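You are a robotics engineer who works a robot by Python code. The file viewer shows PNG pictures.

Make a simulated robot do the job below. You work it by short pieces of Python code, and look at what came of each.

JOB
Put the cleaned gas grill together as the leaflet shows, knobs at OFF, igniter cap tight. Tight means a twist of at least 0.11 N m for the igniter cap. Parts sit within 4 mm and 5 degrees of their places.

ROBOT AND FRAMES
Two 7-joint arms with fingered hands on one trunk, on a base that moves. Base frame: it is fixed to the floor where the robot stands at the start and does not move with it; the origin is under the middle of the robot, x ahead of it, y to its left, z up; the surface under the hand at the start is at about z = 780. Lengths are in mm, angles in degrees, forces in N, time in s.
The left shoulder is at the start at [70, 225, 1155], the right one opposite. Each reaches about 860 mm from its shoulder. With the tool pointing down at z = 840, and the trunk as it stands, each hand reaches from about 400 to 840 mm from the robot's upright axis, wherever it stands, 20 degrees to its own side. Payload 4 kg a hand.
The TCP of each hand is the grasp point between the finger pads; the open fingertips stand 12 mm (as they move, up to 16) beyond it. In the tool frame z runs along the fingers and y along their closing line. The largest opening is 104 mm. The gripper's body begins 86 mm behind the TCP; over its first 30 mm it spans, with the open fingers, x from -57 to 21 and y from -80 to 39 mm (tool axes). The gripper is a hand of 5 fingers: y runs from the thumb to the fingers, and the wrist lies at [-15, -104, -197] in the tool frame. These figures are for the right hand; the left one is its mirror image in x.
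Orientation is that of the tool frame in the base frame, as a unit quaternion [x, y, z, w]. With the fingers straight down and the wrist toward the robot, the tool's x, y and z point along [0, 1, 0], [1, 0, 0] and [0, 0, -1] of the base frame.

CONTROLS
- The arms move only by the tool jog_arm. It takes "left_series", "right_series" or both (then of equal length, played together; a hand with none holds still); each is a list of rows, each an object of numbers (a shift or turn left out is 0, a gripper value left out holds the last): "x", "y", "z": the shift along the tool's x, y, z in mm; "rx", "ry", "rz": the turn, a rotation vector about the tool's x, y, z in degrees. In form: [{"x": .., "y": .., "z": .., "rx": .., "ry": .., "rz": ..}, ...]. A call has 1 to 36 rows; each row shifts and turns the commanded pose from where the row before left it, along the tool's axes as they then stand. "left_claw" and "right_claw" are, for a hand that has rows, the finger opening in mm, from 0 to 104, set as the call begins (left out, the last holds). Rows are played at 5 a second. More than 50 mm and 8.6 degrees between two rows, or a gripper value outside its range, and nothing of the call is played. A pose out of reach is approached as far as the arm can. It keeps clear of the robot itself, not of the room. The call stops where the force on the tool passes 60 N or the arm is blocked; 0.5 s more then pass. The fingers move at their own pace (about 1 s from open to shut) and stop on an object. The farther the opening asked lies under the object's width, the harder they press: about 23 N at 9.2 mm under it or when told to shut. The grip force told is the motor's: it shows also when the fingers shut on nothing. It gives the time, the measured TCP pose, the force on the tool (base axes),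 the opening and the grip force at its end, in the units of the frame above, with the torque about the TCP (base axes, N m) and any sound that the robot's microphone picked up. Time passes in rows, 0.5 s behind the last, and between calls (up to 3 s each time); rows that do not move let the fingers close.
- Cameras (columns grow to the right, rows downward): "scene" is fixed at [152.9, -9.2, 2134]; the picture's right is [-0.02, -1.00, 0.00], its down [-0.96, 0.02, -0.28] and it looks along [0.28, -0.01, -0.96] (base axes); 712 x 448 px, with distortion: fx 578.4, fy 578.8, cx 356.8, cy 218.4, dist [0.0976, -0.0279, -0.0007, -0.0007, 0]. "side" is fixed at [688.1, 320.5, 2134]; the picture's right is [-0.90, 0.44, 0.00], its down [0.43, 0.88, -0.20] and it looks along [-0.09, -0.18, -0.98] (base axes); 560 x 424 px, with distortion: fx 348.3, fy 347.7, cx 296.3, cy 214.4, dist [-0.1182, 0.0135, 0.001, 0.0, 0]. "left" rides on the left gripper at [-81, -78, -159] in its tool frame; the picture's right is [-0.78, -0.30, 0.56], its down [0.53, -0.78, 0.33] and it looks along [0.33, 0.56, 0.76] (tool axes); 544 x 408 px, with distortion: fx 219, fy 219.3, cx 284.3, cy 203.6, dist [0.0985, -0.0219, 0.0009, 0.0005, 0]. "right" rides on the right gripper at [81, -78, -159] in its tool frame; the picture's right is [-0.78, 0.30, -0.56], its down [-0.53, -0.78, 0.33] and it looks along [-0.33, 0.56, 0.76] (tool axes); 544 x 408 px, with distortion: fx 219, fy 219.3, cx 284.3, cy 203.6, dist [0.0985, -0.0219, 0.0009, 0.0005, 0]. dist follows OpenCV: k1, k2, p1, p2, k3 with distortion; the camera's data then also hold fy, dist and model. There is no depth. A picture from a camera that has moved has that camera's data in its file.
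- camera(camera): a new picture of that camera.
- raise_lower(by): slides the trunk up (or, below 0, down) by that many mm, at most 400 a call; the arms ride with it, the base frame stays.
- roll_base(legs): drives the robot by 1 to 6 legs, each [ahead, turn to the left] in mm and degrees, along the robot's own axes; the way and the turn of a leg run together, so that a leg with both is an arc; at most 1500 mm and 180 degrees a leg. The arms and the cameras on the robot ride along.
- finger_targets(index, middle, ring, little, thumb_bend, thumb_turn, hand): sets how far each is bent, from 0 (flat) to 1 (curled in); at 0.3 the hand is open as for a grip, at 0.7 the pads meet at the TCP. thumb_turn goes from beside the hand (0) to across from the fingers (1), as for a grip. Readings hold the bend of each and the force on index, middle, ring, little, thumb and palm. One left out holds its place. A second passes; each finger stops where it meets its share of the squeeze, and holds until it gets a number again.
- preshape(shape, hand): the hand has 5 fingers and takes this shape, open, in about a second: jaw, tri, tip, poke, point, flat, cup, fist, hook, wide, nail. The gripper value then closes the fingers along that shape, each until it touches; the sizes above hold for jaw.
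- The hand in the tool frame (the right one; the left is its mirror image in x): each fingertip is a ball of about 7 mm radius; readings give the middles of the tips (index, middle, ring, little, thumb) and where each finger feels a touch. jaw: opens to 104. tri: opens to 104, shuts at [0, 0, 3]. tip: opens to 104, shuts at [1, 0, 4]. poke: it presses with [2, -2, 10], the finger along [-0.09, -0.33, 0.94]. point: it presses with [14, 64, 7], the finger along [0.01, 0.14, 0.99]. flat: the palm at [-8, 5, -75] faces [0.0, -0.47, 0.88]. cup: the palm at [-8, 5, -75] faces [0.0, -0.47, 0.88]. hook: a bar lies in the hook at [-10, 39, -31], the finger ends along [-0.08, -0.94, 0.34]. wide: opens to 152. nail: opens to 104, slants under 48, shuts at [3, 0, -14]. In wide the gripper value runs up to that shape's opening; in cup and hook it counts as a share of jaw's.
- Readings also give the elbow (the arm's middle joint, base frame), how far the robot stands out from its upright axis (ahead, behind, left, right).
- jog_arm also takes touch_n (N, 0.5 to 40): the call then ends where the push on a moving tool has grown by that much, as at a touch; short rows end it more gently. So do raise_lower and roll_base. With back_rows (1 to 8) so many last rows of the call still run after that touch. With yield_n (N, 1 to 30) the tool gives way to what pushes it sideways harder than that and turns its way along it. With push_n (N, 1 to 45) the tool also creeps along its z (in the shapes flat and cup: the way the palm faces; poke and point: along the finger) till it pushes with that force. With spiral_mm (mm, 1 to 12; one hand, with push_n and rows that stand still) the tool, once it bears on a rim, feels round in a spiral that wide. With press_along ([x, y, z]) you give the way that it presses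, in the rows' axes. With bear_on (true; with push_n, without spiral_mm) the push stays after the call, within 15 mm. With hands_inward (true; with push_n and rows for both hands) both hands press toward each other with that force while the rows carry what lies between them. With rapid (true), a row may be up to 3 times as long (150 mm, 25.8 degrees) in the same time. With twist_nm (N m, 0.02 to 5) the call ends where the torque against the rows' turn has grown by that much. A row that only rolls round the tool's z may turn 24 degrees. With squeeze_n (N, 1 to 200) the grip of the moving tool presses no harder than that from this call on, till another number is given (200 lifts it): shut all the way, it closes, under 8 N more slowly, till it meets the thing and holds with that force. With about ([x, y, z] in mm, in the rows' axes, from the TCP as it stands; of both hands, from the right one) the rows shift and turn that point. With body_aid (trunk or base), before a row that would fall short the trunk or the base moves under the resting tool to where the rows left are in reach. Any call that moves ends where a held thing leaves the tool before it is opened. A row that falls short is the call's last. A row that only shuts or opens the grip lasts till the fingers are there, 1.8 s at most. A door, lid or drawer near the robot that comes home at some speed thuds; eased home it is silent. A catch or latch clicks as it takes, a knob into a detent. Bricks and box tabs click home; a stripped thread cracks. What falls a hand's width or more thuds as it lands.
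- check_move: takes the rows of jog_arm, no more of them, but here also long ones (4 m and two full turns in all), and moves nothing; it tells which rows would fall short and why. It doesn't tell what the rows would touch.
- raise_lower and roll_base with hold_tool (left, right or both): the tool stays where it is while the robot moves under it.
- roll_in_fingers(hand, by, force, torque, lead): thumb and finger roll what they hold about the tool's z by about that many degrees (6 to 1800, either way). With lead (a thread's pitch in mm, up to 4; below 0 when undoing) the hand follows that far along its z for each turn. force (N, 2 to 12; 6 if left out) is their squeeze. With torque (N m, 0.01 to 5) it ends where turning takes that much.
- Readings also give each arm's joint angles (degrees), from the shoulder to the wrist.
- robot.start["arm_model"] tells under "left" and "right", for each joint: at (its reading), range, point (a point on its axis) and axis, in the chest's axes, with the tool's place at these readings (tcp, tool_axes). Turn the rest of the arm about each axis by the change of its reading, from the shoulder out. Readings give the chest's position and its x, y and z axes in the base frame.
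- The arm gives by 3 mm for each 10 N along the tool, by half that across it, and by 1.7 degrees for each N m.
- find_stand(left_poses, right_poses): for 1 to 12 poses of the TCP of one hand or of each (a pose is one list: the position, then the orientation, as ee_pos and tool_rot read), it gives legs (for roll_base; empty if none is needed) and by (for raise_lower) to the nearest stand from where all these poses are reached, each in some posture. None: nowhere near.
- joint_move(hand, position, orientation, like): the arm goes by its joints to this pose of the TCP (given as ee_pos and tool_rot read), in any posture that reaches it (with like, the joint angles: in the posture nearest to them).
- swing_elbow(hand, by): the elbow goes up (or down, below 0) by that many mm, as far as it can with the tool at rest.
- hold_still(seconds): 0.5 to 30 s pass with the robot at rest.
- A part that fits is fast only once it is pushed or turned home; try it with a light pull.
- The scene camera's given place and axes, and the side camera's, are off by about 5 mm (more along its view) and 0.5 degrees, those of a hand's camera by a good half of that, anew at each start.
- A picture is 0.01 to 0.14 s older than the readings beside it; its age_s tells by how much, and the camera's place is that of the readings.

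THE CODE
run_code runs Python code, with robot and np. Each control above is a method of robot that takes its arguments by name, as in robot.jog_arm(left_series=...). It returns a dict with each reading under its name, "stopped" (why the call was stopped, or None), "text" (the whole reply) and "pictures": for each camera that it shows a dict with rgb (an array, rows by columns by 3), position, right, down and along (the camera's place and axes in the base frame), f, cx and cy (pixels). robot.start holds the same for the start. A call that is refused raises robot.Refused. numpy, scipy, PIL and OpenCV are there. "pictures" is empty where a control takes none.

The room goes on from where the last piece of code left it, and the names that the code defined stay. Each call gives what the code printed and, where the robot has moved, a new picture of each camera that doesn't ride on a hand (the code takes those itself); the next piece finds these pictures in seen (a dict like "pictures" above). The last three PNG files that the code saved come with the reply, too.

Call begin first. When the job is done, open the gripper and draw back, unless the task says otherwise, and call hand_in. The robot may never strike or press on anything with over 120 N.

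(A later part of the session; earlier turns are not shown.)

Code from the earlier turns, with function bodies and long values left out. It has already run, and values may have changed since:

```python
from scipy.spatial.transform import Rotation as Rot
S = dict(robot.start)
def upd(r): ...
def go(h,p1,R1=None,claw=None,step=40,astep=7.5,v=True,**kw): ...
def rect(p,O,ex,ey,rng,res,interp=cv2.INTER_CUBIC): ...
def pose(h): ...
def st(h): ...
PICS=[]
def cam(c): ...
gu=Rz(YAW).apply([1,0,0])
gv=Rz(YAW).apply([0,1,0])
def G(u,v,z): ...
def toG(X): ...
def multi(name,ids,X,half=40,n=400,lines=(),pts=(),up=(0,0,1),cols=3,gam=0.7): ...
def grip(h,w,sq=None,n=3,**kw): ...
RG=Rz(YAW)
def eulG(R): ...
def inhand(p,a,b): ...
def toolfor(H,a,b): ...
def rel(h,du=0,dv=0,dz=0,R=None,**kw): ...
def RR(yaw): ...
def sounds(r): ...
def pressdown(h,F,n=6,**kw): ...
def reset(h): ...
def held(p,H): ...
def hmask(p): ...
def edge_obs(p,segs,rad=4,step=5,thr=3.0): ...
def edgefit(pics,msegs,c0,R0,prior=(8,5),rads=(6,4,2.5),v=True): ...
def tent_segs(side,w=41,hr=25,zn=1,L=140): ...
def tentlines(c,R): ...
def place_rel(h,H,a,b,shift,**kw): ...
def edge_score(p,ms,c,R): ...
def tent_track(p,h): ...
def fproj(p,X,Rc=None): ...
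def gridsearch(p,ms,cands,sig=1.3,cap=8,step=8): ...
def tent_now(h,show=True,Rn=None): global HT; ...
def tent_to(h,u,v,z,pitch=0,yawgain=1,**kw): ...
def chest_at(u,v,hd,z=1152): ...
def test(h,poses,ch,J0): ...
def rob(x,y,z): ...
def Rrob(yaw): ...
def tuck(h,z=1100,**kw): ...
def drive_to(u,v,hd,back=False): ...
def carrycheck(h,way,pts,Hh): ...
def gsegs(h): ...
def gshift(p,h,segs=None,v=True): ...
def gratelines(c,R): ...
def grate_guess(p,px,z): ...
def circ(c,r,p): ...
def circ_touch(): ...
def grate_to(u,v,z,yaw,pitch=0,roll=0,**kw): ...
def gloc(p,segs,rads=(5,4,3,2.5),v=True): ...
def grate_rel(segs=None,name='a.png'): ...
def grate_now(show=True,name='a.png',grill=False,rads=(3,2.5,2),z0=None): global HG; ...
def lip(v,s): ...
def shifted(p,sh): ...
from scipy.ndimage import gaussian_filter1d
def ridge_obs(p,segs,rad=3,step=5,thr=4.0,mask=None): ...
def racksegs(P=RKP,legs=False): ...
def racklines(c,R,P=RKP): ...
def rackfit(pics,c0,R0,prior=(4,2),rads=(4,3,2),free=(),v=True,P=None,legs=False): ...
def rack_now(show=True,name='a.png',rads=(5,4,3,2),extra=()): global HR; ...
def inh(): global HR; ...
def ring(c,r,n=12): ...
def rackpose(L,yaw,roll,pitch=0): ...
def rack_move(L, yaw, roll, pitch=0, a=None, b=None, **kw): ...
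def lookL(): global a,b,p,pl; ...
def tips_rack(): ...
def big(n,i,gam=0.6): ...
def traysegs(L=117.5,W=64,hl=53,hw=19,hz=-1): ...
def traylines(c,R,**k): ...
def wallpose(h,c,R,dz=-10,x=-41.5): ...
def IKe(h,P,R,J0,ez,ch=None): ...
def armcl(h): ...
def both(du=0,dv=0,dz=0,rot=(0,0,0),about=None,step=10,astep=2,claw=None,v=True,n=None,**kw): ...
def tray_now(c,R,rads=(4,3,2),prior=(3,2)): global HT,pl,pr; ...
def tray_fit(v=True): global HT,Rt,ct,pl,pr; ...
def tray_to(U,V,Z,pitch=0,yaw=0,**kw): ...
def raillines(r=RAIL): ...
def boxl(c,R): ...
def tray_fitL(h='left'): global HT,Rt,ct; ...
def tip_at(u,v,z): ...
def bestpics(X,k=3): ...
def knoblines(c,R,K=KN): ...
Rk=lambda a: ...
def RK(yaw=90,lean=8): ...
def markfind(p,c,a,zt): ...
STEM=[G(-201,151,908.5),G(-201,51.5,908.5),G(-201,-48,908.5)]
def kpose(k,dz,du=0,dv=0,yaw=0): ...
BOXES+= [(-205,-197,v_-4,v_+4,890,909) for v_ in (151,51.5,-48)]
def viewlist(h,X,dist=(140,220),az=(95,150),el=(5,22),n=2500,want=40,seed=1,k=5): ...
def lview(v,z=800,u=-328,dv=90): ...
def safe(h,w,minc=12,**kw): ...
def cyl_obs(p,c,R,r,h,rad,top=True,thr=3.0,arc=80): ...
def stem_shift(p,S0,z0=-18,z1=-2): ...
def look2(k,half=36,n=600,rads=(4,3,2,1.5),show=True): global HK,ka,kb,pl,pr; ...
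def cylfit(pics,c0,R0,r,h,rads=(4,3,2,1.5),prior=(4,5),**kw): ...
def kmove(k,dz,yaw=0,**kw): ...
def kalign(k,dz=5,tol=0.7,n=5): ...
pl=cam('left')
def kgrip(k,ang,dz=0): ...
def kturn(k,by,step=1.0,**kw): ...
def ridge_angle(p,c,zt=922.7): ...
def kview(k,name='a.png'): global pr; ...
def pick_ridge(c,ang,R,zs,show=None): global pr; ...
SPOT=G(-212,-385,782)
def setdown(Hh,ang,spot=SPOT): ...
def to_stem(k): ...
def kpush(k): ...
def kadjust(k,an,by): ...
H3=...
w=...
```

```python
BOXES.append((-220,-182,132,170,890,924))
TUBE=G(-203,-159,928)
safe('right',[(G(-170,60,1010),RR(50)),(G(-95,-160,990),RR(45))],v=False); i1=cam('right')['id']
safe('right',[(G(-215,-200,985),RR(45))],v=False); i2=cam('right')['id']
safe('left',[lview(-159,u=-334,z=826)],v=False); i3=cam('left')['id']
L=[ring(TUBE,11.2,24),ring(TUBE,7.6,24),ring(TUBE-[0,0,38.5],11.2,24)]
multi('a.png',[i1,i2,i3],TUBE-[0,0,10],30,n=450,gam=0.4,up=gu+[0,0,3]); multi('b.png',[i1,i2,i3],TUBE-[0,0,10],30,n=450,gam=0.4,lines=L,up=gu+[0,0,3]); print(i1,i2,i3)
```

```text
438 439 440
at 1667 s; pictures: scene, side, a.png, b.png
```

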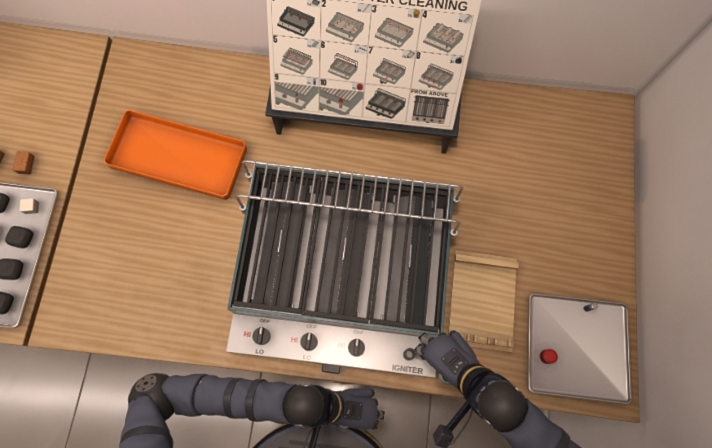

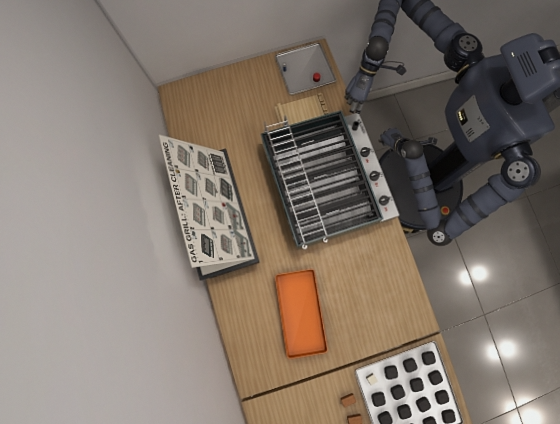

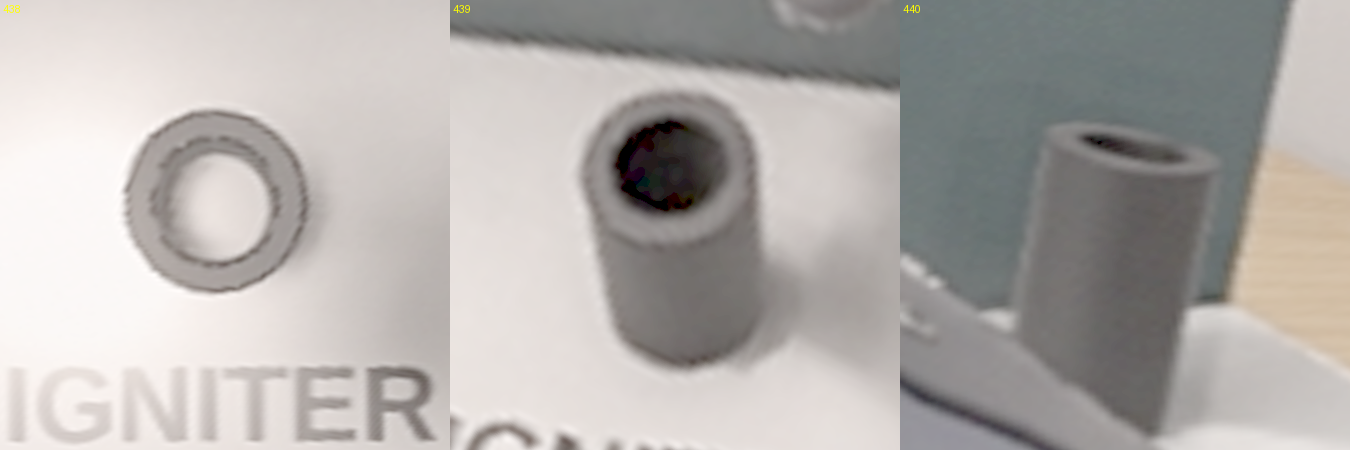

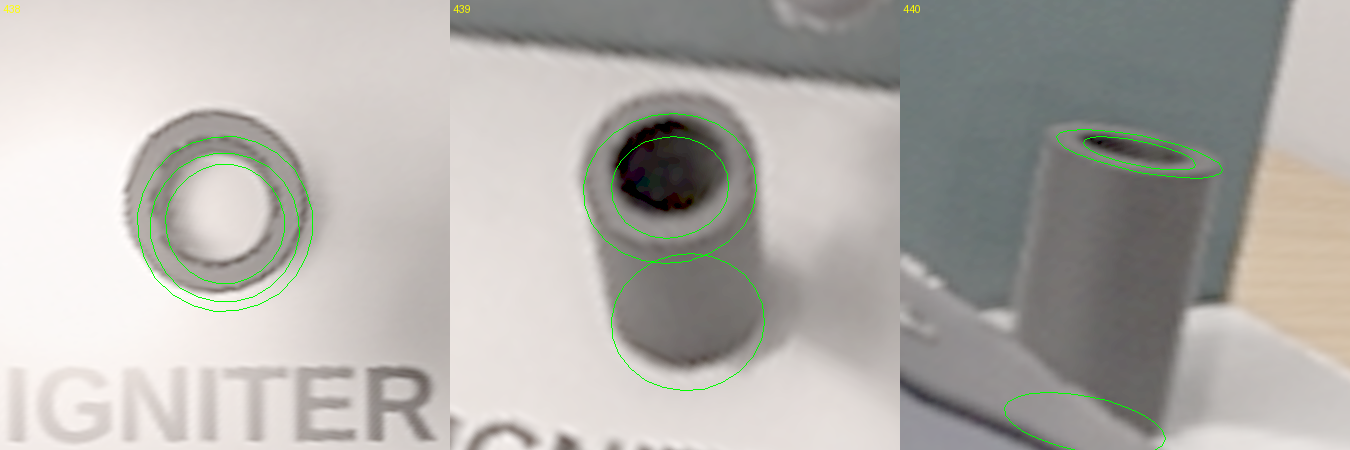

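```python
TUBE=G(-200.3,-158.5,928.3)
def edges2(p,X,r,z0,z1,w=3.5):
    d=X-p['position']; e=np.cross(d,[0,0,1]); e/=np.linalg.norm(e); Rr=r+w+2
    im=np.sqrt(rect(p,X,e,[0,0,1],(-Rr,Rr,z0,z1),0.1).astype(float)); xs=-Rr+np.arange(im.shape[1])*0.1
    g=np.linalg.norm(gaussian_filter1d(np.median(im,0),5,order=1,axis=0),axis=1); o=[]
    for s in (-1,1): m=abs(xs-s*r)<w; o.append(xs[m][np.argmax(g[m])])
    return (o[0]+o[1])/2,(o[1]-o[0])/2,e
def tube_shift(p,z0=-22,z1=-6):
    off,rr,e=edges2(p,TUBE,11.6,z0,z1); q=dict(p); q['position']=p['position']-e*off; q['P']=p['P']-e*off; return q,off,rr
for i in (439,440): print(tube_shift(PICS[i])[1:])
BAT=G(-36.8,-564,785.3)
for i in (327,328): print('battery',edges2(PICS[i],BAT,7.2,8,28)[:2])
safe('right',[(G(-200,-330,1000),RR(10)),(G(-80,-540,920),RR(-10)),(BAT+[0,0,85],RR(-10))],claw=32); i1=cam('right')['id']; armcl('right')
def cyll(c,R,r,h): return [[c+R.apply([r*np.cos(t),r*np.sin(t),z]) for t in np.linspace(0,2*np.pi,25)] for z in (0,h)]
multi('a.png',[327,328,i1],BAT+[0,0,25],35,n=450,gam=0.6,lines=cyll(BAT,RG,7.2,49.5)); print(edges2(PICS[i1],BAT,7.2,8,28)[:2])
```

```text
(np.float64(-0.15000000000000036), np.float64(11.35))
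(np.float64(0.34999999999999964), np.float64(11.450000000000001))
battery (np.float64(1.3000000000000016), np.float64(6.6000000000000005))
battery (np.float64(2.1500000000000012), np.float64(6.6499999999999995))
right t=1671.9 est=[ 323.47 -549.97  871.97] d=[-0.87  0.57  1.23] q=[0.808, 0.589, -0.001, 0.0] F=[-1.2, 0.6, -1.6] T=[0.02, 0.02, 0.02] gap=31.9 gf=0.0 ff=[0.0, 0.1, 0.0, 0.0, 0.0, 0.0] elb=[-76.1, -446.1, 1121.8] J=[76.0, 69.8, -85.6, 65.3, 84.8, -43.3, 7.2]
right arm clearance 68 elbow [-448. -516. 1122.]
(np.float64(0.2000000000000015), np.float64(6.700000000000001))
at 1672 s; pictures: scene, side, a.png
```

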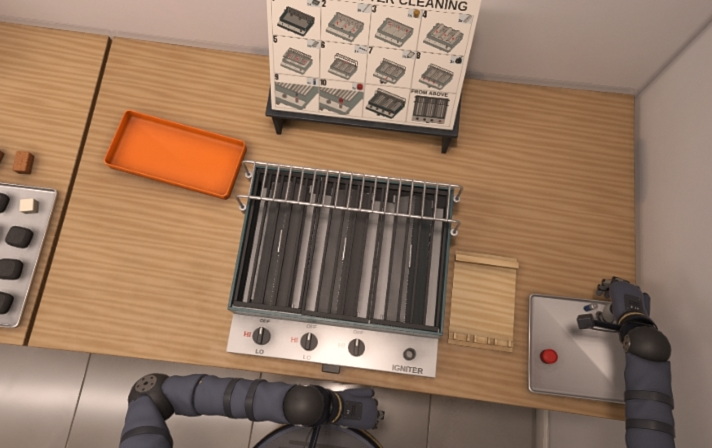

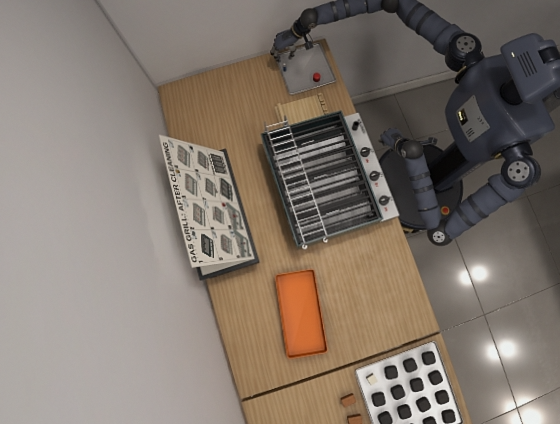

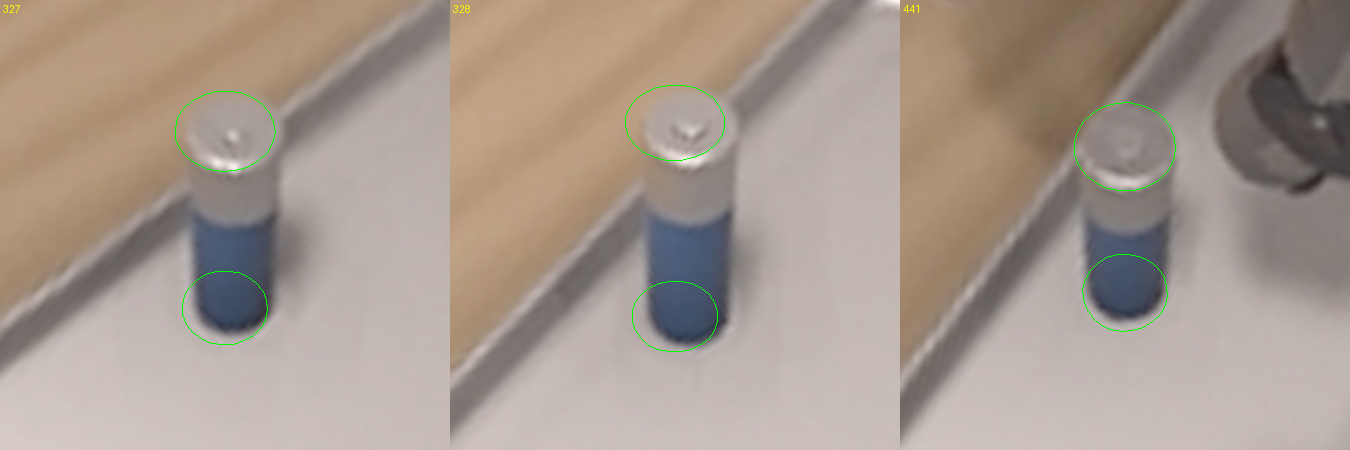

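```python
Rb=RR(-10); BAT=G(-36.8,-564.2,785.3); Pb=BAT+[0,0,45.7]-Rb.apply([0,1.3,0])
go('right',Pb+[0,0,20],Rb,step=8,v=False); go('right',Pb,Rb,step=4,touch_n=3); i0=cam('right')['id']
grip('right',19,8,2); i1=cam('right')['id']
grip('right',0,8,6); print(S['right_touch']); pr=cam('right')
multi('a.png',[i0,i1,pr['id']],BAT+[0,0,28],35,n=450,gam=0.6,lines=cyll(BAT,RG,7,49))
```

```text
right t=1675.3 est=[ 323.26 -550.49  830.41] d=[-0.26  0.09 -1.31] q=[0.808, 0.589, -0.001, 0.0] F=[-1.2, 1.0, 0.2] T=[0.04, 0.0, 0.01] gap=31.9 gf=0.1 ff=[0.1, 0.0, 0.0, 0.0, 0.0, 0.0] elb=[-62.1, -439.1, 1107.2] J=[70.8, 67.4, -85.6, 61.6, 86.3, -37.9, 5.6]
right t=1677.3 est=[ 323.26 -550.49  830.41] d=[-0.36  0.09 -1.21] q=[0.808, 0.589, -0.001, 0.0] F=[-1.4, -0.2, -0.6] T=[0.02, 0.0, 0.03] gap=19.0 gf=0.1 ff=[0.0, 0.0, 0.0, 0.1, 0.0, 0.1] elb=[-62.7, -440.7, 1111.5] J=[70.8, 67.4, -85.6, 61.6, 86.3, -37.9, 5.6]
   tips [[9.1, 15.5, 4.3], [-8.7, 16.8, 3.9], [-25.5, -6.7, -55.5], [-36.3, -7.9, -62.4], [0.6, -18.8, 3.3]]
right t=1679.8 est=[ 323.26 -550.49  830.41] d=[-0.26  0.09 -1.11] q=[0.808, 0.589, -0.001, 0.0] F=[0.1, -0.5, 1.5] T=[0.01, 0.0, 0.03] gap=4.7 gf=5.3 ff=[1.9, 4.2, 0.1, 0.1, 5.7, 0.0] elb=[-65.6, -439.9, 1110.4] J=[70.8, 67.4, -85.6, 61.6, 86.3, -37.9, 5.6]
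   tips [[8.4, 10.2, 3.4], [-9.0, 10.1, 4.8], [-25.1, -5.6, -64.3], [-37.5, -5.7, -69.2], [0.1, -9.8, 2.6]]
[[4.8, 6.5, 3.9], [-6.1, 6.7, 4.4], None, None, [-1.2, -4.9, 2.8]]
at 1680 s; pictures: scene, side, a.png
```

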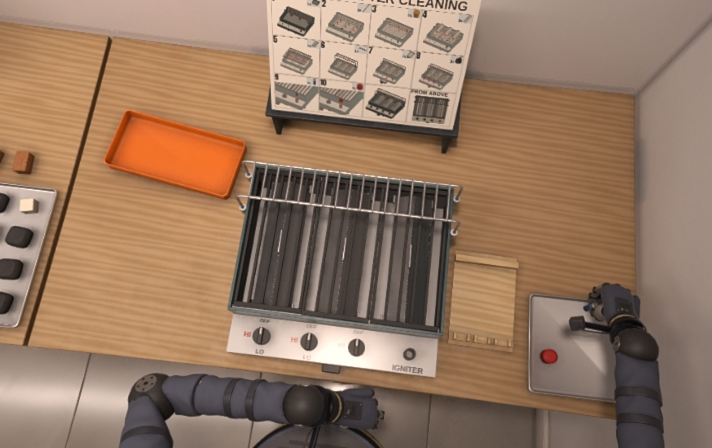

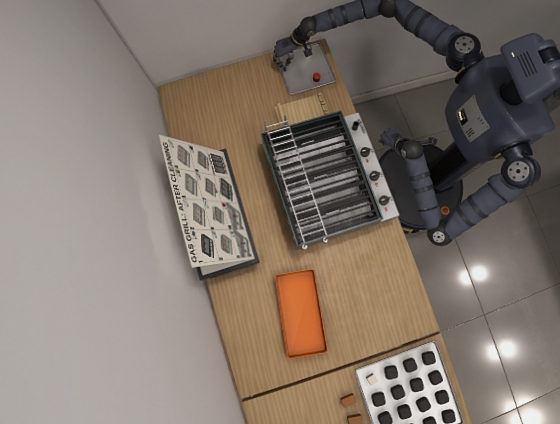

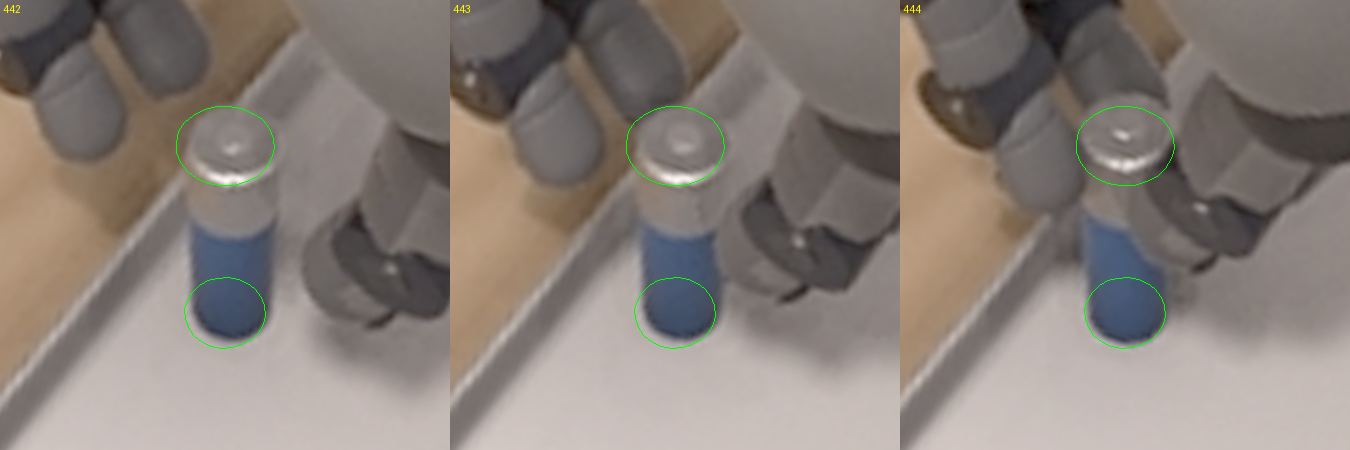

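```python
HB=inhand(pr,BAT+[0,0,0.3],RG)
rel('right',0,0,8,step=2); ids=[]
for i in range(6):
    upd(robot.hold_still(seconds=0.8)); ids.append(cam('right')['id']); print(S['right_finger forces'],S['right_fingertips'][0],S['right_fingertips'][1],S['right_fingertips'][4])
a,b=held(PICS[ids[-1]],HB); multi('a.png',ids,a+[0,0,28],30,n=330,gam=0.6,lines=cyll(a,b,7,49))
```

```text
right t=1681.6 est=[ 323.43 -550.49  838.03] d=[ 0.47 -0.01 -1.03] q=[0.808, 0.589, -0.001, 0.0] F=[0.1, 0.3, -1.1] T=[0.01, 0.03, -0.02] gap=3.3 gf=6.4 ff=[1.7, 5.4, 0.0, 0.0, 6.3, 0.1] elb=[-68.8, -441.0, 1110.7] J=[71.5, 67.9, -85.3, 62.4, 85.8, -39.0, 6.1]
[2.6, 6.0, 0.1, 0.0, 7.3, 0.1] [8.2, 8.6, 4.2] [-9.0, 10.1, 4.8] [0.4, -9.3, 3.9]
[2.6, 6.0, 0.0, 0.0, 7.2, 0.0] [8.2, 8.6, 4.2] [-9.0, 10.1, 4.8] [0.4, -9.3, 3.9]
[2.8, 6.0, 0.0, 0.0, 7.2, 0.0] [8.2, 8.6, 4.2] [-9.0, 10.1, 4.8] [0.4, -9.3, 3.9]
[2.7, 6.0, 0.1, 0.0, 7.2, 0.0] [8.2, 8.6, 4.2] [-9.0, 10.1, 4.8] [0.4, -9.3, 3.9]
[2.7, 5.9, 0.0, 0.0, 7.1, 0.0] [8.2, 8.6, 4.2] [-9.0, 10.1, 4.8] [0.4, -9.3, 3.9]
[2.7, 6.1, 0.0, 0.0, 7.2, 0.0] [8.2, 8.6, 4.2] [-9.0, 10.1, 4.8] [0.4, -9.3, 3.9]
at 1686 s; pictures: scene, side, a.png
```

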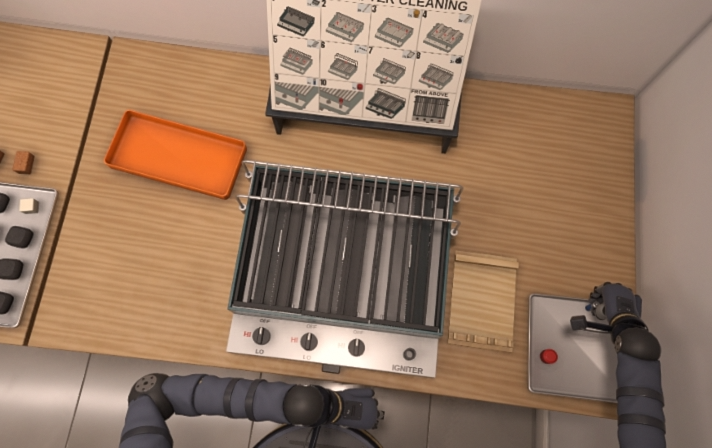

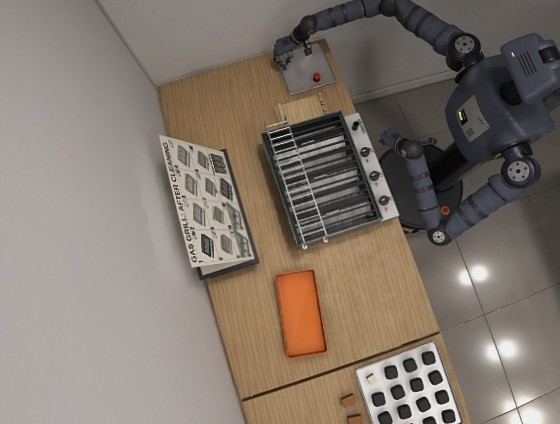

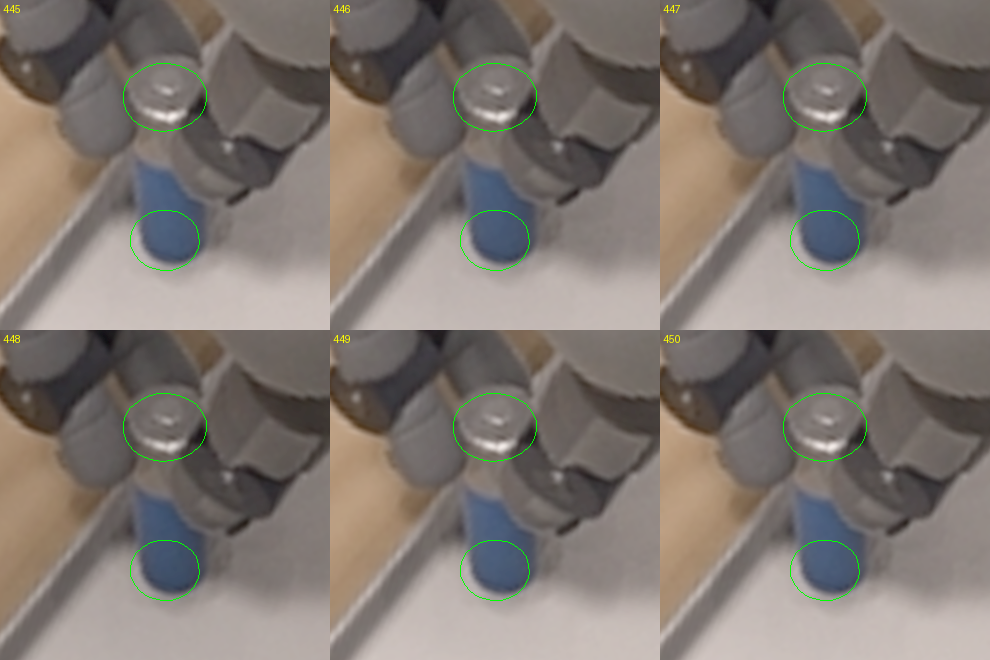

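```python
Rt80=Rot.from_euler('z',92,degrees=True)*RG   # battery frame turned with the hand
def bpose(dz): return toolfor(HB,TUBE+[0,0,dz],Rt80)
w=[(pose('right')[0]+[0,0,70],Rb),(G(-150,-450,1000),RR(20)),(G(-215,-260,1020),RR(70)),bpose(30),bpose(12)]
safe('right',w,v=False); safe('left',[lview(-159,u=-334,z=838)],v=False)
def look3(r=6.8,h=33,half=36,n=600,rads=(4,3,2,1.5),show=True,Hn='HB',H=49,**kw):
    global pl,pr,ka,kb
    pl=cam('left'); pr=cam('right'); ql,o1,r1=tube_shift(pl,-14,-4); qr,o2,r2=tube_shift(pr,-26,-8)
    ka,kb=cylfit([ql,qr],*held(qr,globals()[Hn]),r,h,rads=rads,**kw); globals()[Hn]=inhand(qr,ka,kb); t=RG.inv().apply(kb.apply([0,0,1]))
    print('  tube offsets',round(o1,1),round(o2,1),'r',round(r1,1),round(r2,1),'part - tube',RG.inv().apply(ka-TUBE).round(1),'lean',np.degrees(t[:2]).round(1))
    if show:
        PICS.append(ql); PICS.append(qr); i=len(PICS); X=TUBE+[0,0,10]; L=cyll(ka,kb,r,h)+[ring(TUBE,11.5,24),ring(TUBE,7.7,24)]
        multi('a.png',[i-2,i-1],X,half,n=n,gam=0.5); multi('b.png',[i-2,i-1],X,half,n=n,lines=L,gam=0.5)
look3(rads=(5,4,3,2,1.5)); print(S['right_finger forces'])
```

```text
cyl [-201.1 -159.2  940.8] [ 2.8  2.7 92.1] n [52, 51] med 0.23 nuis [-0.   1.5  0.5 -0.2]
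  tube offsets 0.1 0.1 r 11.4 11.4 part - tube [-0.8 -0.7 12.5] lean [2.7 2.7]
[3.4, 6.9, 0.0, 0.0, 7.8, 0.0]
at 1694 s; pictures: scene, side, a.png, b.png
```

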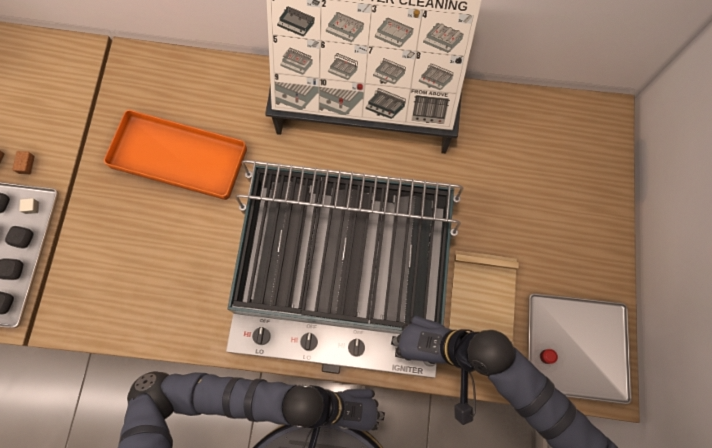

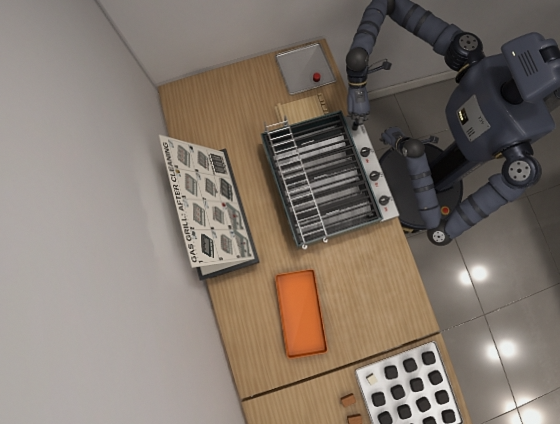

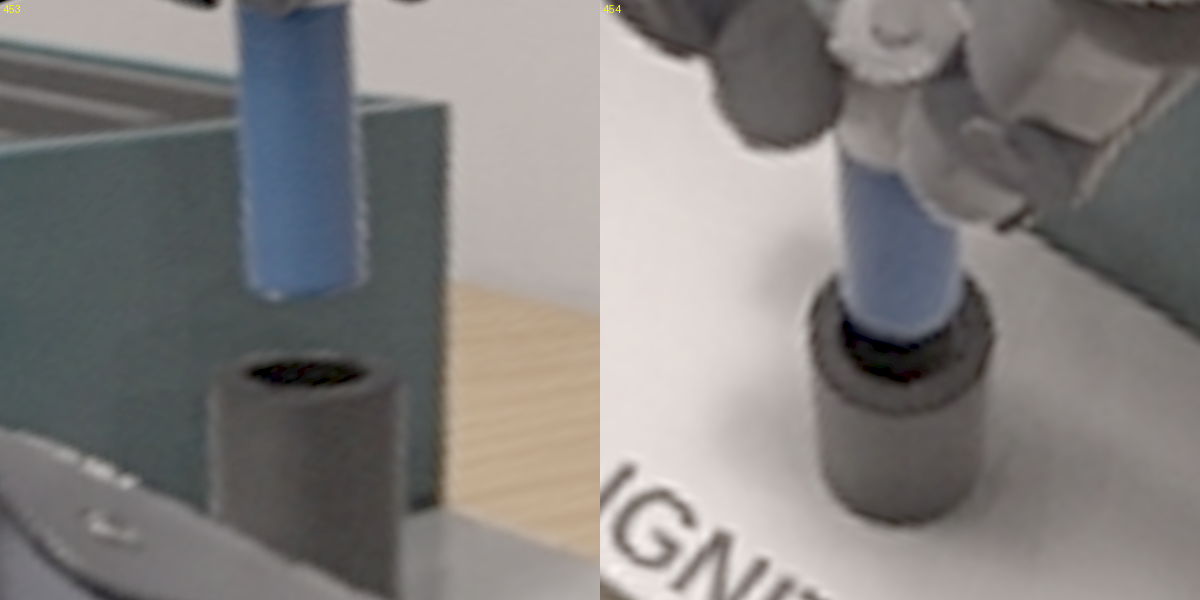

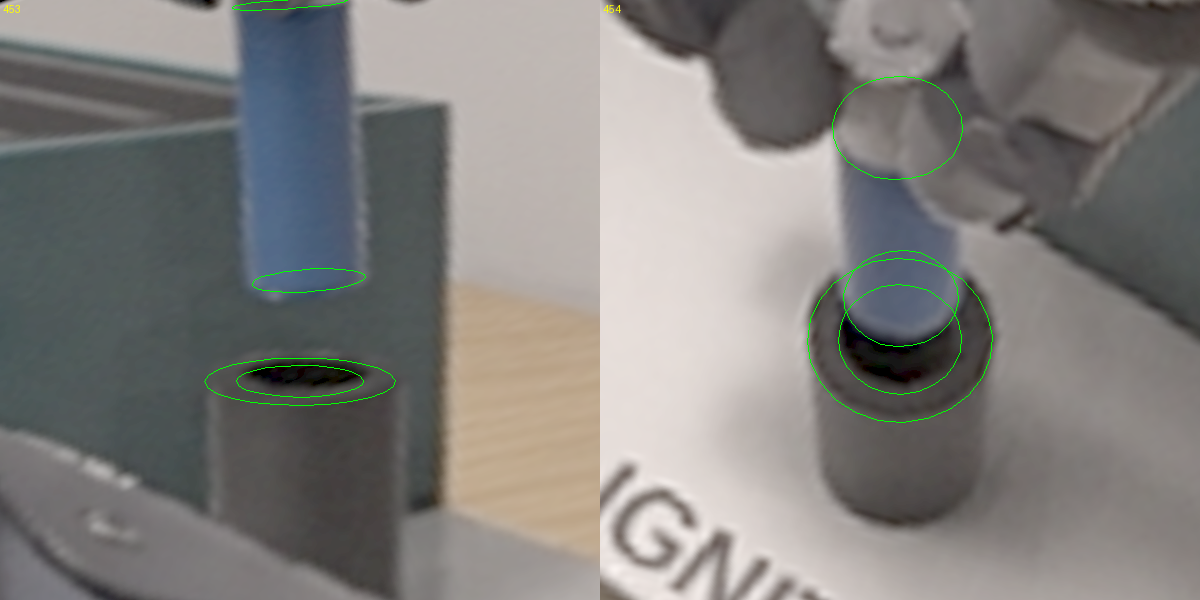

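```python
def upright(lean_uv,shift,piv,**kw):
    ax=RG.apply([np.radians(lean_uv[1]),-np.radians(lean_uv[0]),0]); Q=Rot.from_rotvec(ax); P,R=pose('right')
    return go('right',piv+RG.apply(shift)+Q.apply(P-piv),Q*R,**{**dict(step=3,astep=1,v=False),**kw})
upright((1.9,2.3),(0.1,0,-8),ka); look3(rads=(3,2,1.5),half=26); print(S['right_finger forces'])
```

```text
cyl [-200.6 -160.2  934.4] [ 0.2  0.5 92. ] n [53, 48] med 0.2 nuis [-0.   1.3  0.6  0.2]
  tube offsets 0.3 -0.5 r 11.4 11.5 part - tube [-0.3 -1.7  6.1] lean [0.1 0.5]
[3.4, 7.0, 0.0, 0.1, 7.8, 0.0]
at 1695 s; pictures: scene, side, a.png, b.png
```

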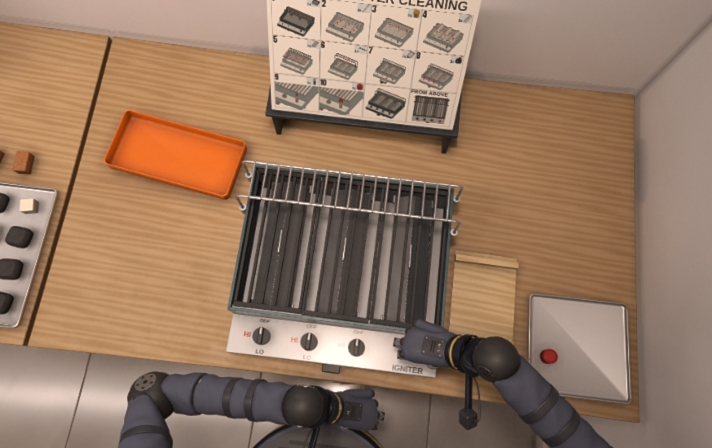

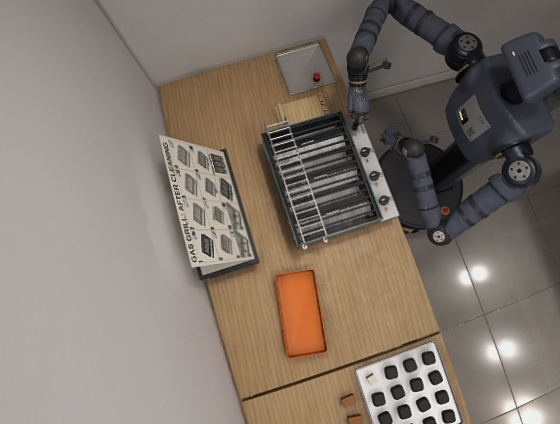

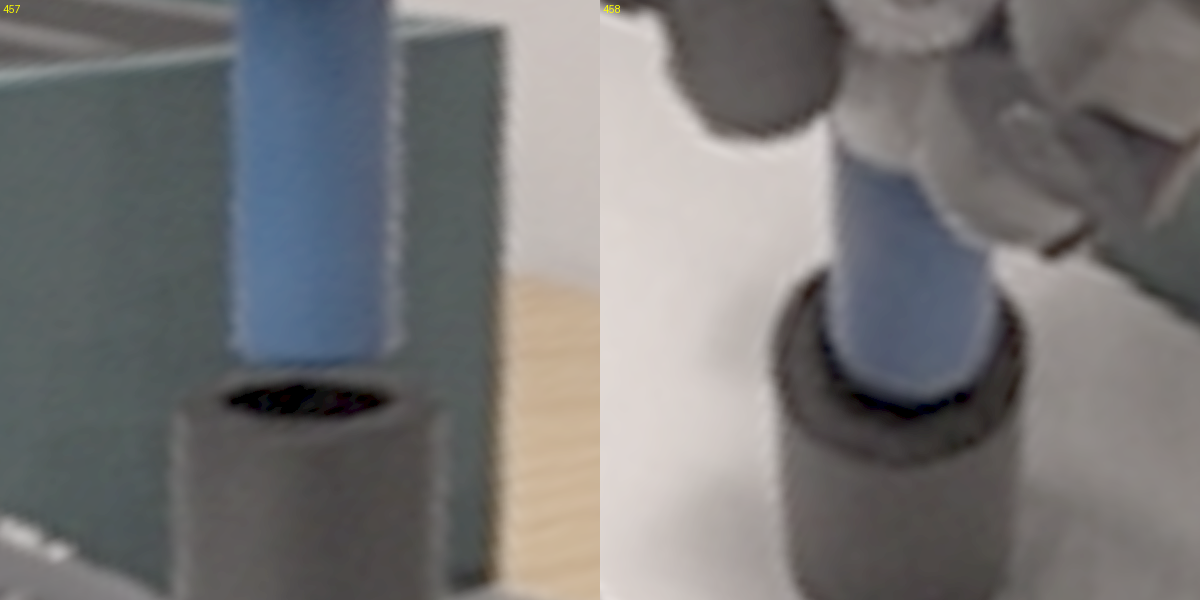

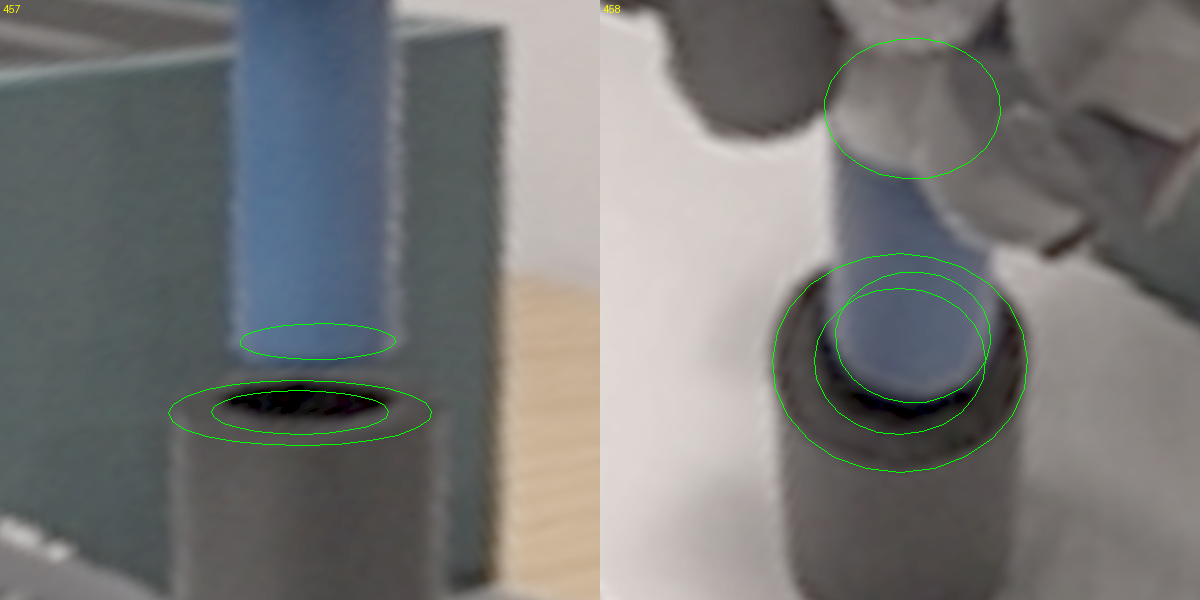

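```python
rel('right',0.1,1.2,0,step=1,v=False); look3(rads=(3,2,1.5),half=26)
z0=pose('right')[0][2]
r=rel('right',0,0,-22,step=1.5,touch_n=2.5); print(sounds(r),'went',z0-pose('right')[0][2])
pl=cam('left'); pr=cam('right'); multi('b.png',[pl['id'],pr['id']],TUBE+[0,0,8],30,n=600,gam=0.5)
```

```text
cyl [-200.3 -159.5  933.9] [ 0.1 -0.  91.9] n [43, 45] med 0.17 nuis [-0.   2.2  0.6  0.1]
  tube offsets 0.2 -0.7 r 11.3 11.5 part - tube [ 0.  -1.   5.6] lean [ 0.1 -0. ]
right t=1700.1 est=[ 216.97 -128.55  954.98] d=[ 0.33 -1.25 -0.88] q=[0.14, 0.99, 0.02, 0.017] F=[-0.4, -0.8, -0.5] T=[0.0, 0.01, 0.01] gap=4.1 gf=8.5 ff=[2.5, 6.6, 0.0, 0.0, 7.8, 0.1] elb=[-47.5, -438.0, 1131.3] J=[79.0, 65.0, -79.2, 116.2, 107.8, -58.9, -37.6]
[] went 22.30619522062102
at 1700 s; pictures: scene, side, a.png, b.png
```

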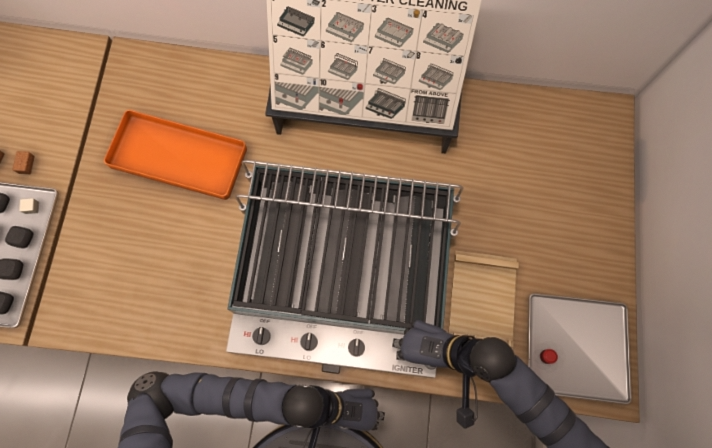

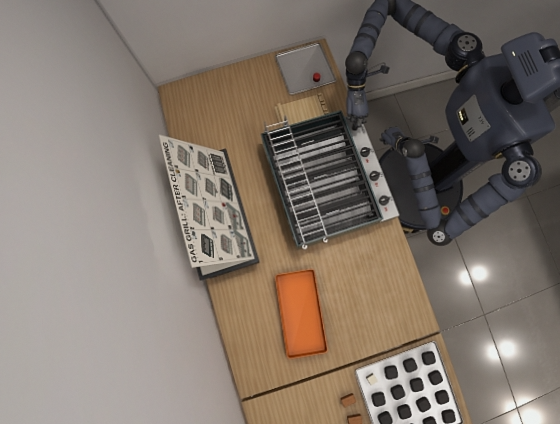

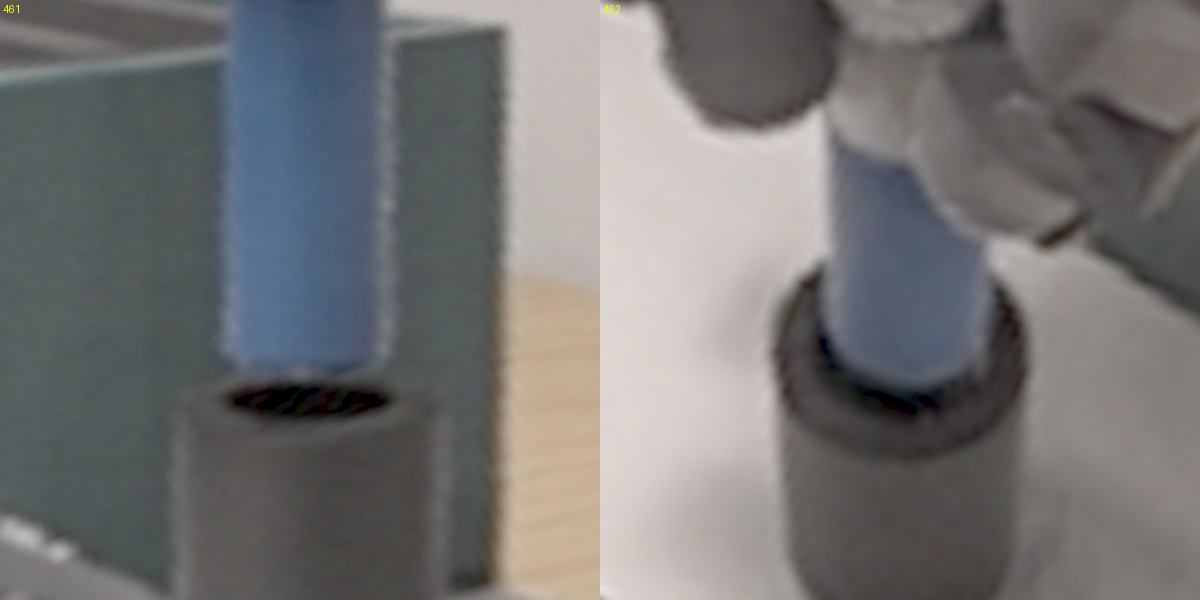

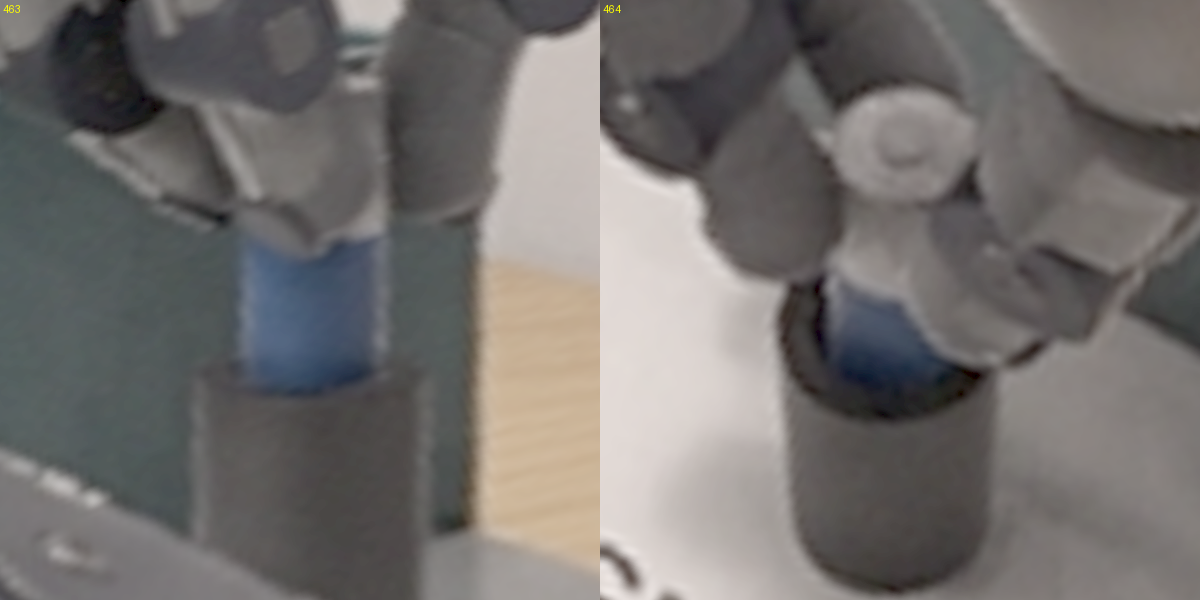

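```python
import inspect
st('right'); st('left')
```

```text
right t=1700.1 est=[ 216.97 -128.55  954.98] d=[ 0.33 -1.25 -0.88] q=[0.14, 0.99, 0.02, 0.017] F=[-0.4, -0.8, -0.5] T=[0.0, 0.01, 0.01] gap=4.1 gf=8.5 ff=[2.5, 6.6, 0.0, 0.0, 7.8, 0.1] elb=[-47.5, -438.0, 1131.3] J=[79.0, 65.0, -79.2, 116.2, 107.8, -58.9, -37.6]
left t=1700.1 est=[ 98.26 -19.58 837.49] d=[-0.56 -0.12 -0.89] q=[0.998, -0.066, 0.001, 0.0] F=[-0.1, 0.2, -0.7] T=[-0.02, 0.04, 0.0] gap=19.7 gf=0.1 ff=[0.0, 0.0, 0.0, 0.0, 0.1, 0.0] elb=[146.2, 378.0, 944.4] J=[45.8, 19.4, -73.0, 121.6, 53.0, -72.7, -0.2]
at 1700 s; pictures: none, as the robot has not moved
```

```python
a=cam('left'); b=cam('right')
X=TUBE+np.array([0,0,10.])
multi('a.png',[a['id'],b['id']],X,half=45,n=600,cols=2)
big('b.png',a['id'])
print(S['right_fingertips'], pose('right')[0], toG(pose('right')[0]))
```

```text
[[9.3, 7.9, 3.0], [-8.9, 9.9, 4.4], [-24.6, -4.1, -65.4], [-36.9, -6.1, -71.0], [-0.1, -10.3, 3.6]] [ 216.97 -128.55  954.98] [-201.69 -160.71  954.98]
at 1700 s; pictures: a.png, b.png
```

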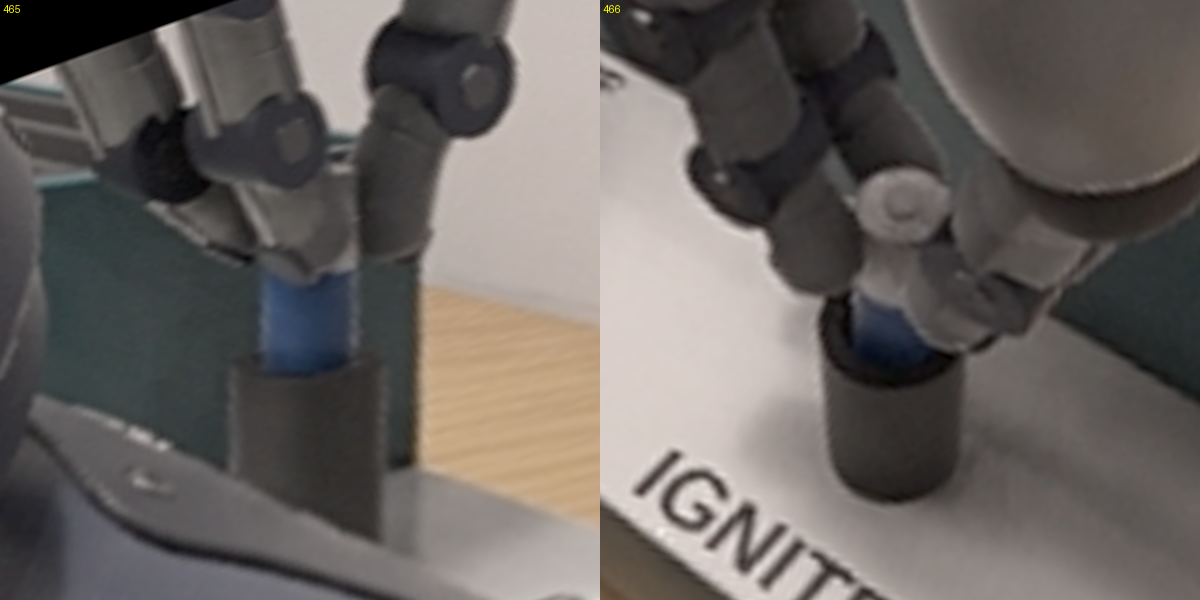

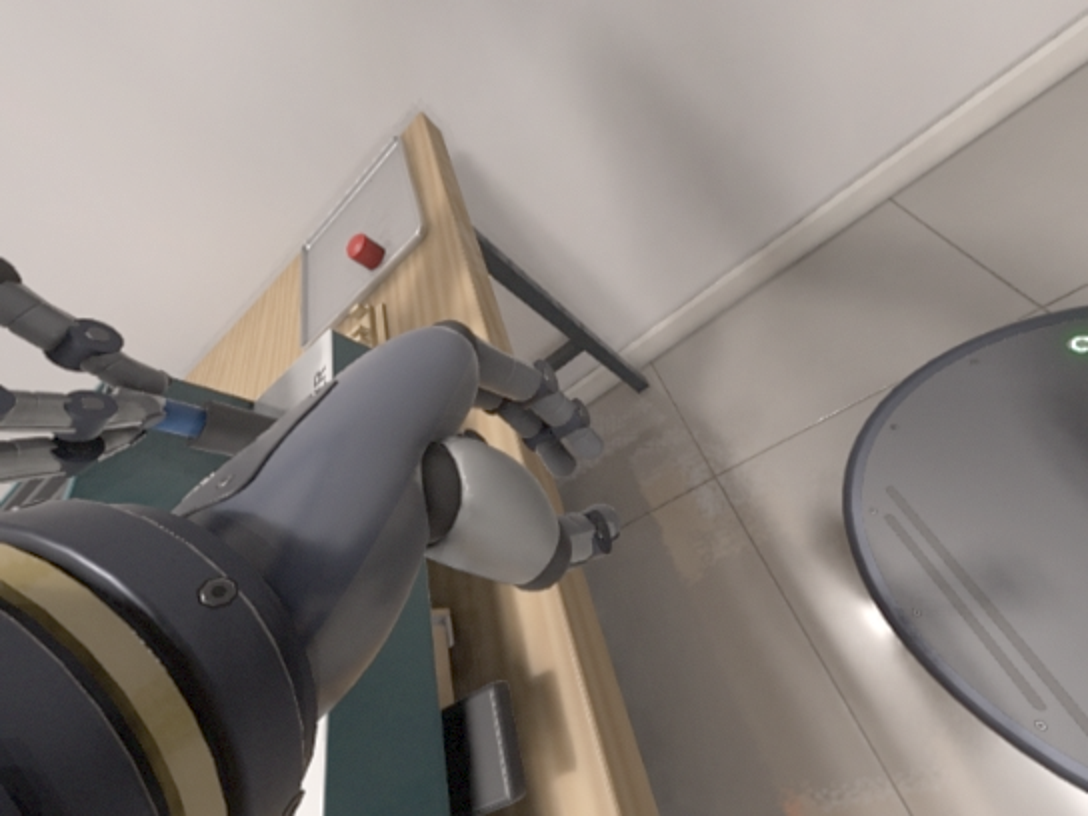

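```python
rel('right',dz=-14,step=2,touch_n=3)
a=cam('left'); b=cam('right')
multi('a.png',[a['id'],b['id']],TUBE+np.array([0,0,10.]),half=45,n=600,cols=2)
```

```text
right t=1702.5 est=[ 216.79 -128.68  940.72] d=[-0.59 -0.42 -0.82] q=[0.14, 0.99, 0.02, 0.017] F=[0.6, 1.3, -1.0] T=[0.05, 0.01, 0.01] gap=5.2 gf=7.9 ff=[3.5, 7.4, 0.0, 0.0, 7.4, 0.0] elb=[-49.1, -436.9, 1128.6] J=[77.3, 65.0, -79.8, 116.2, 106.6, -57.4, -38.3]
at 1703 s; pictures: scene, side, a.png
```

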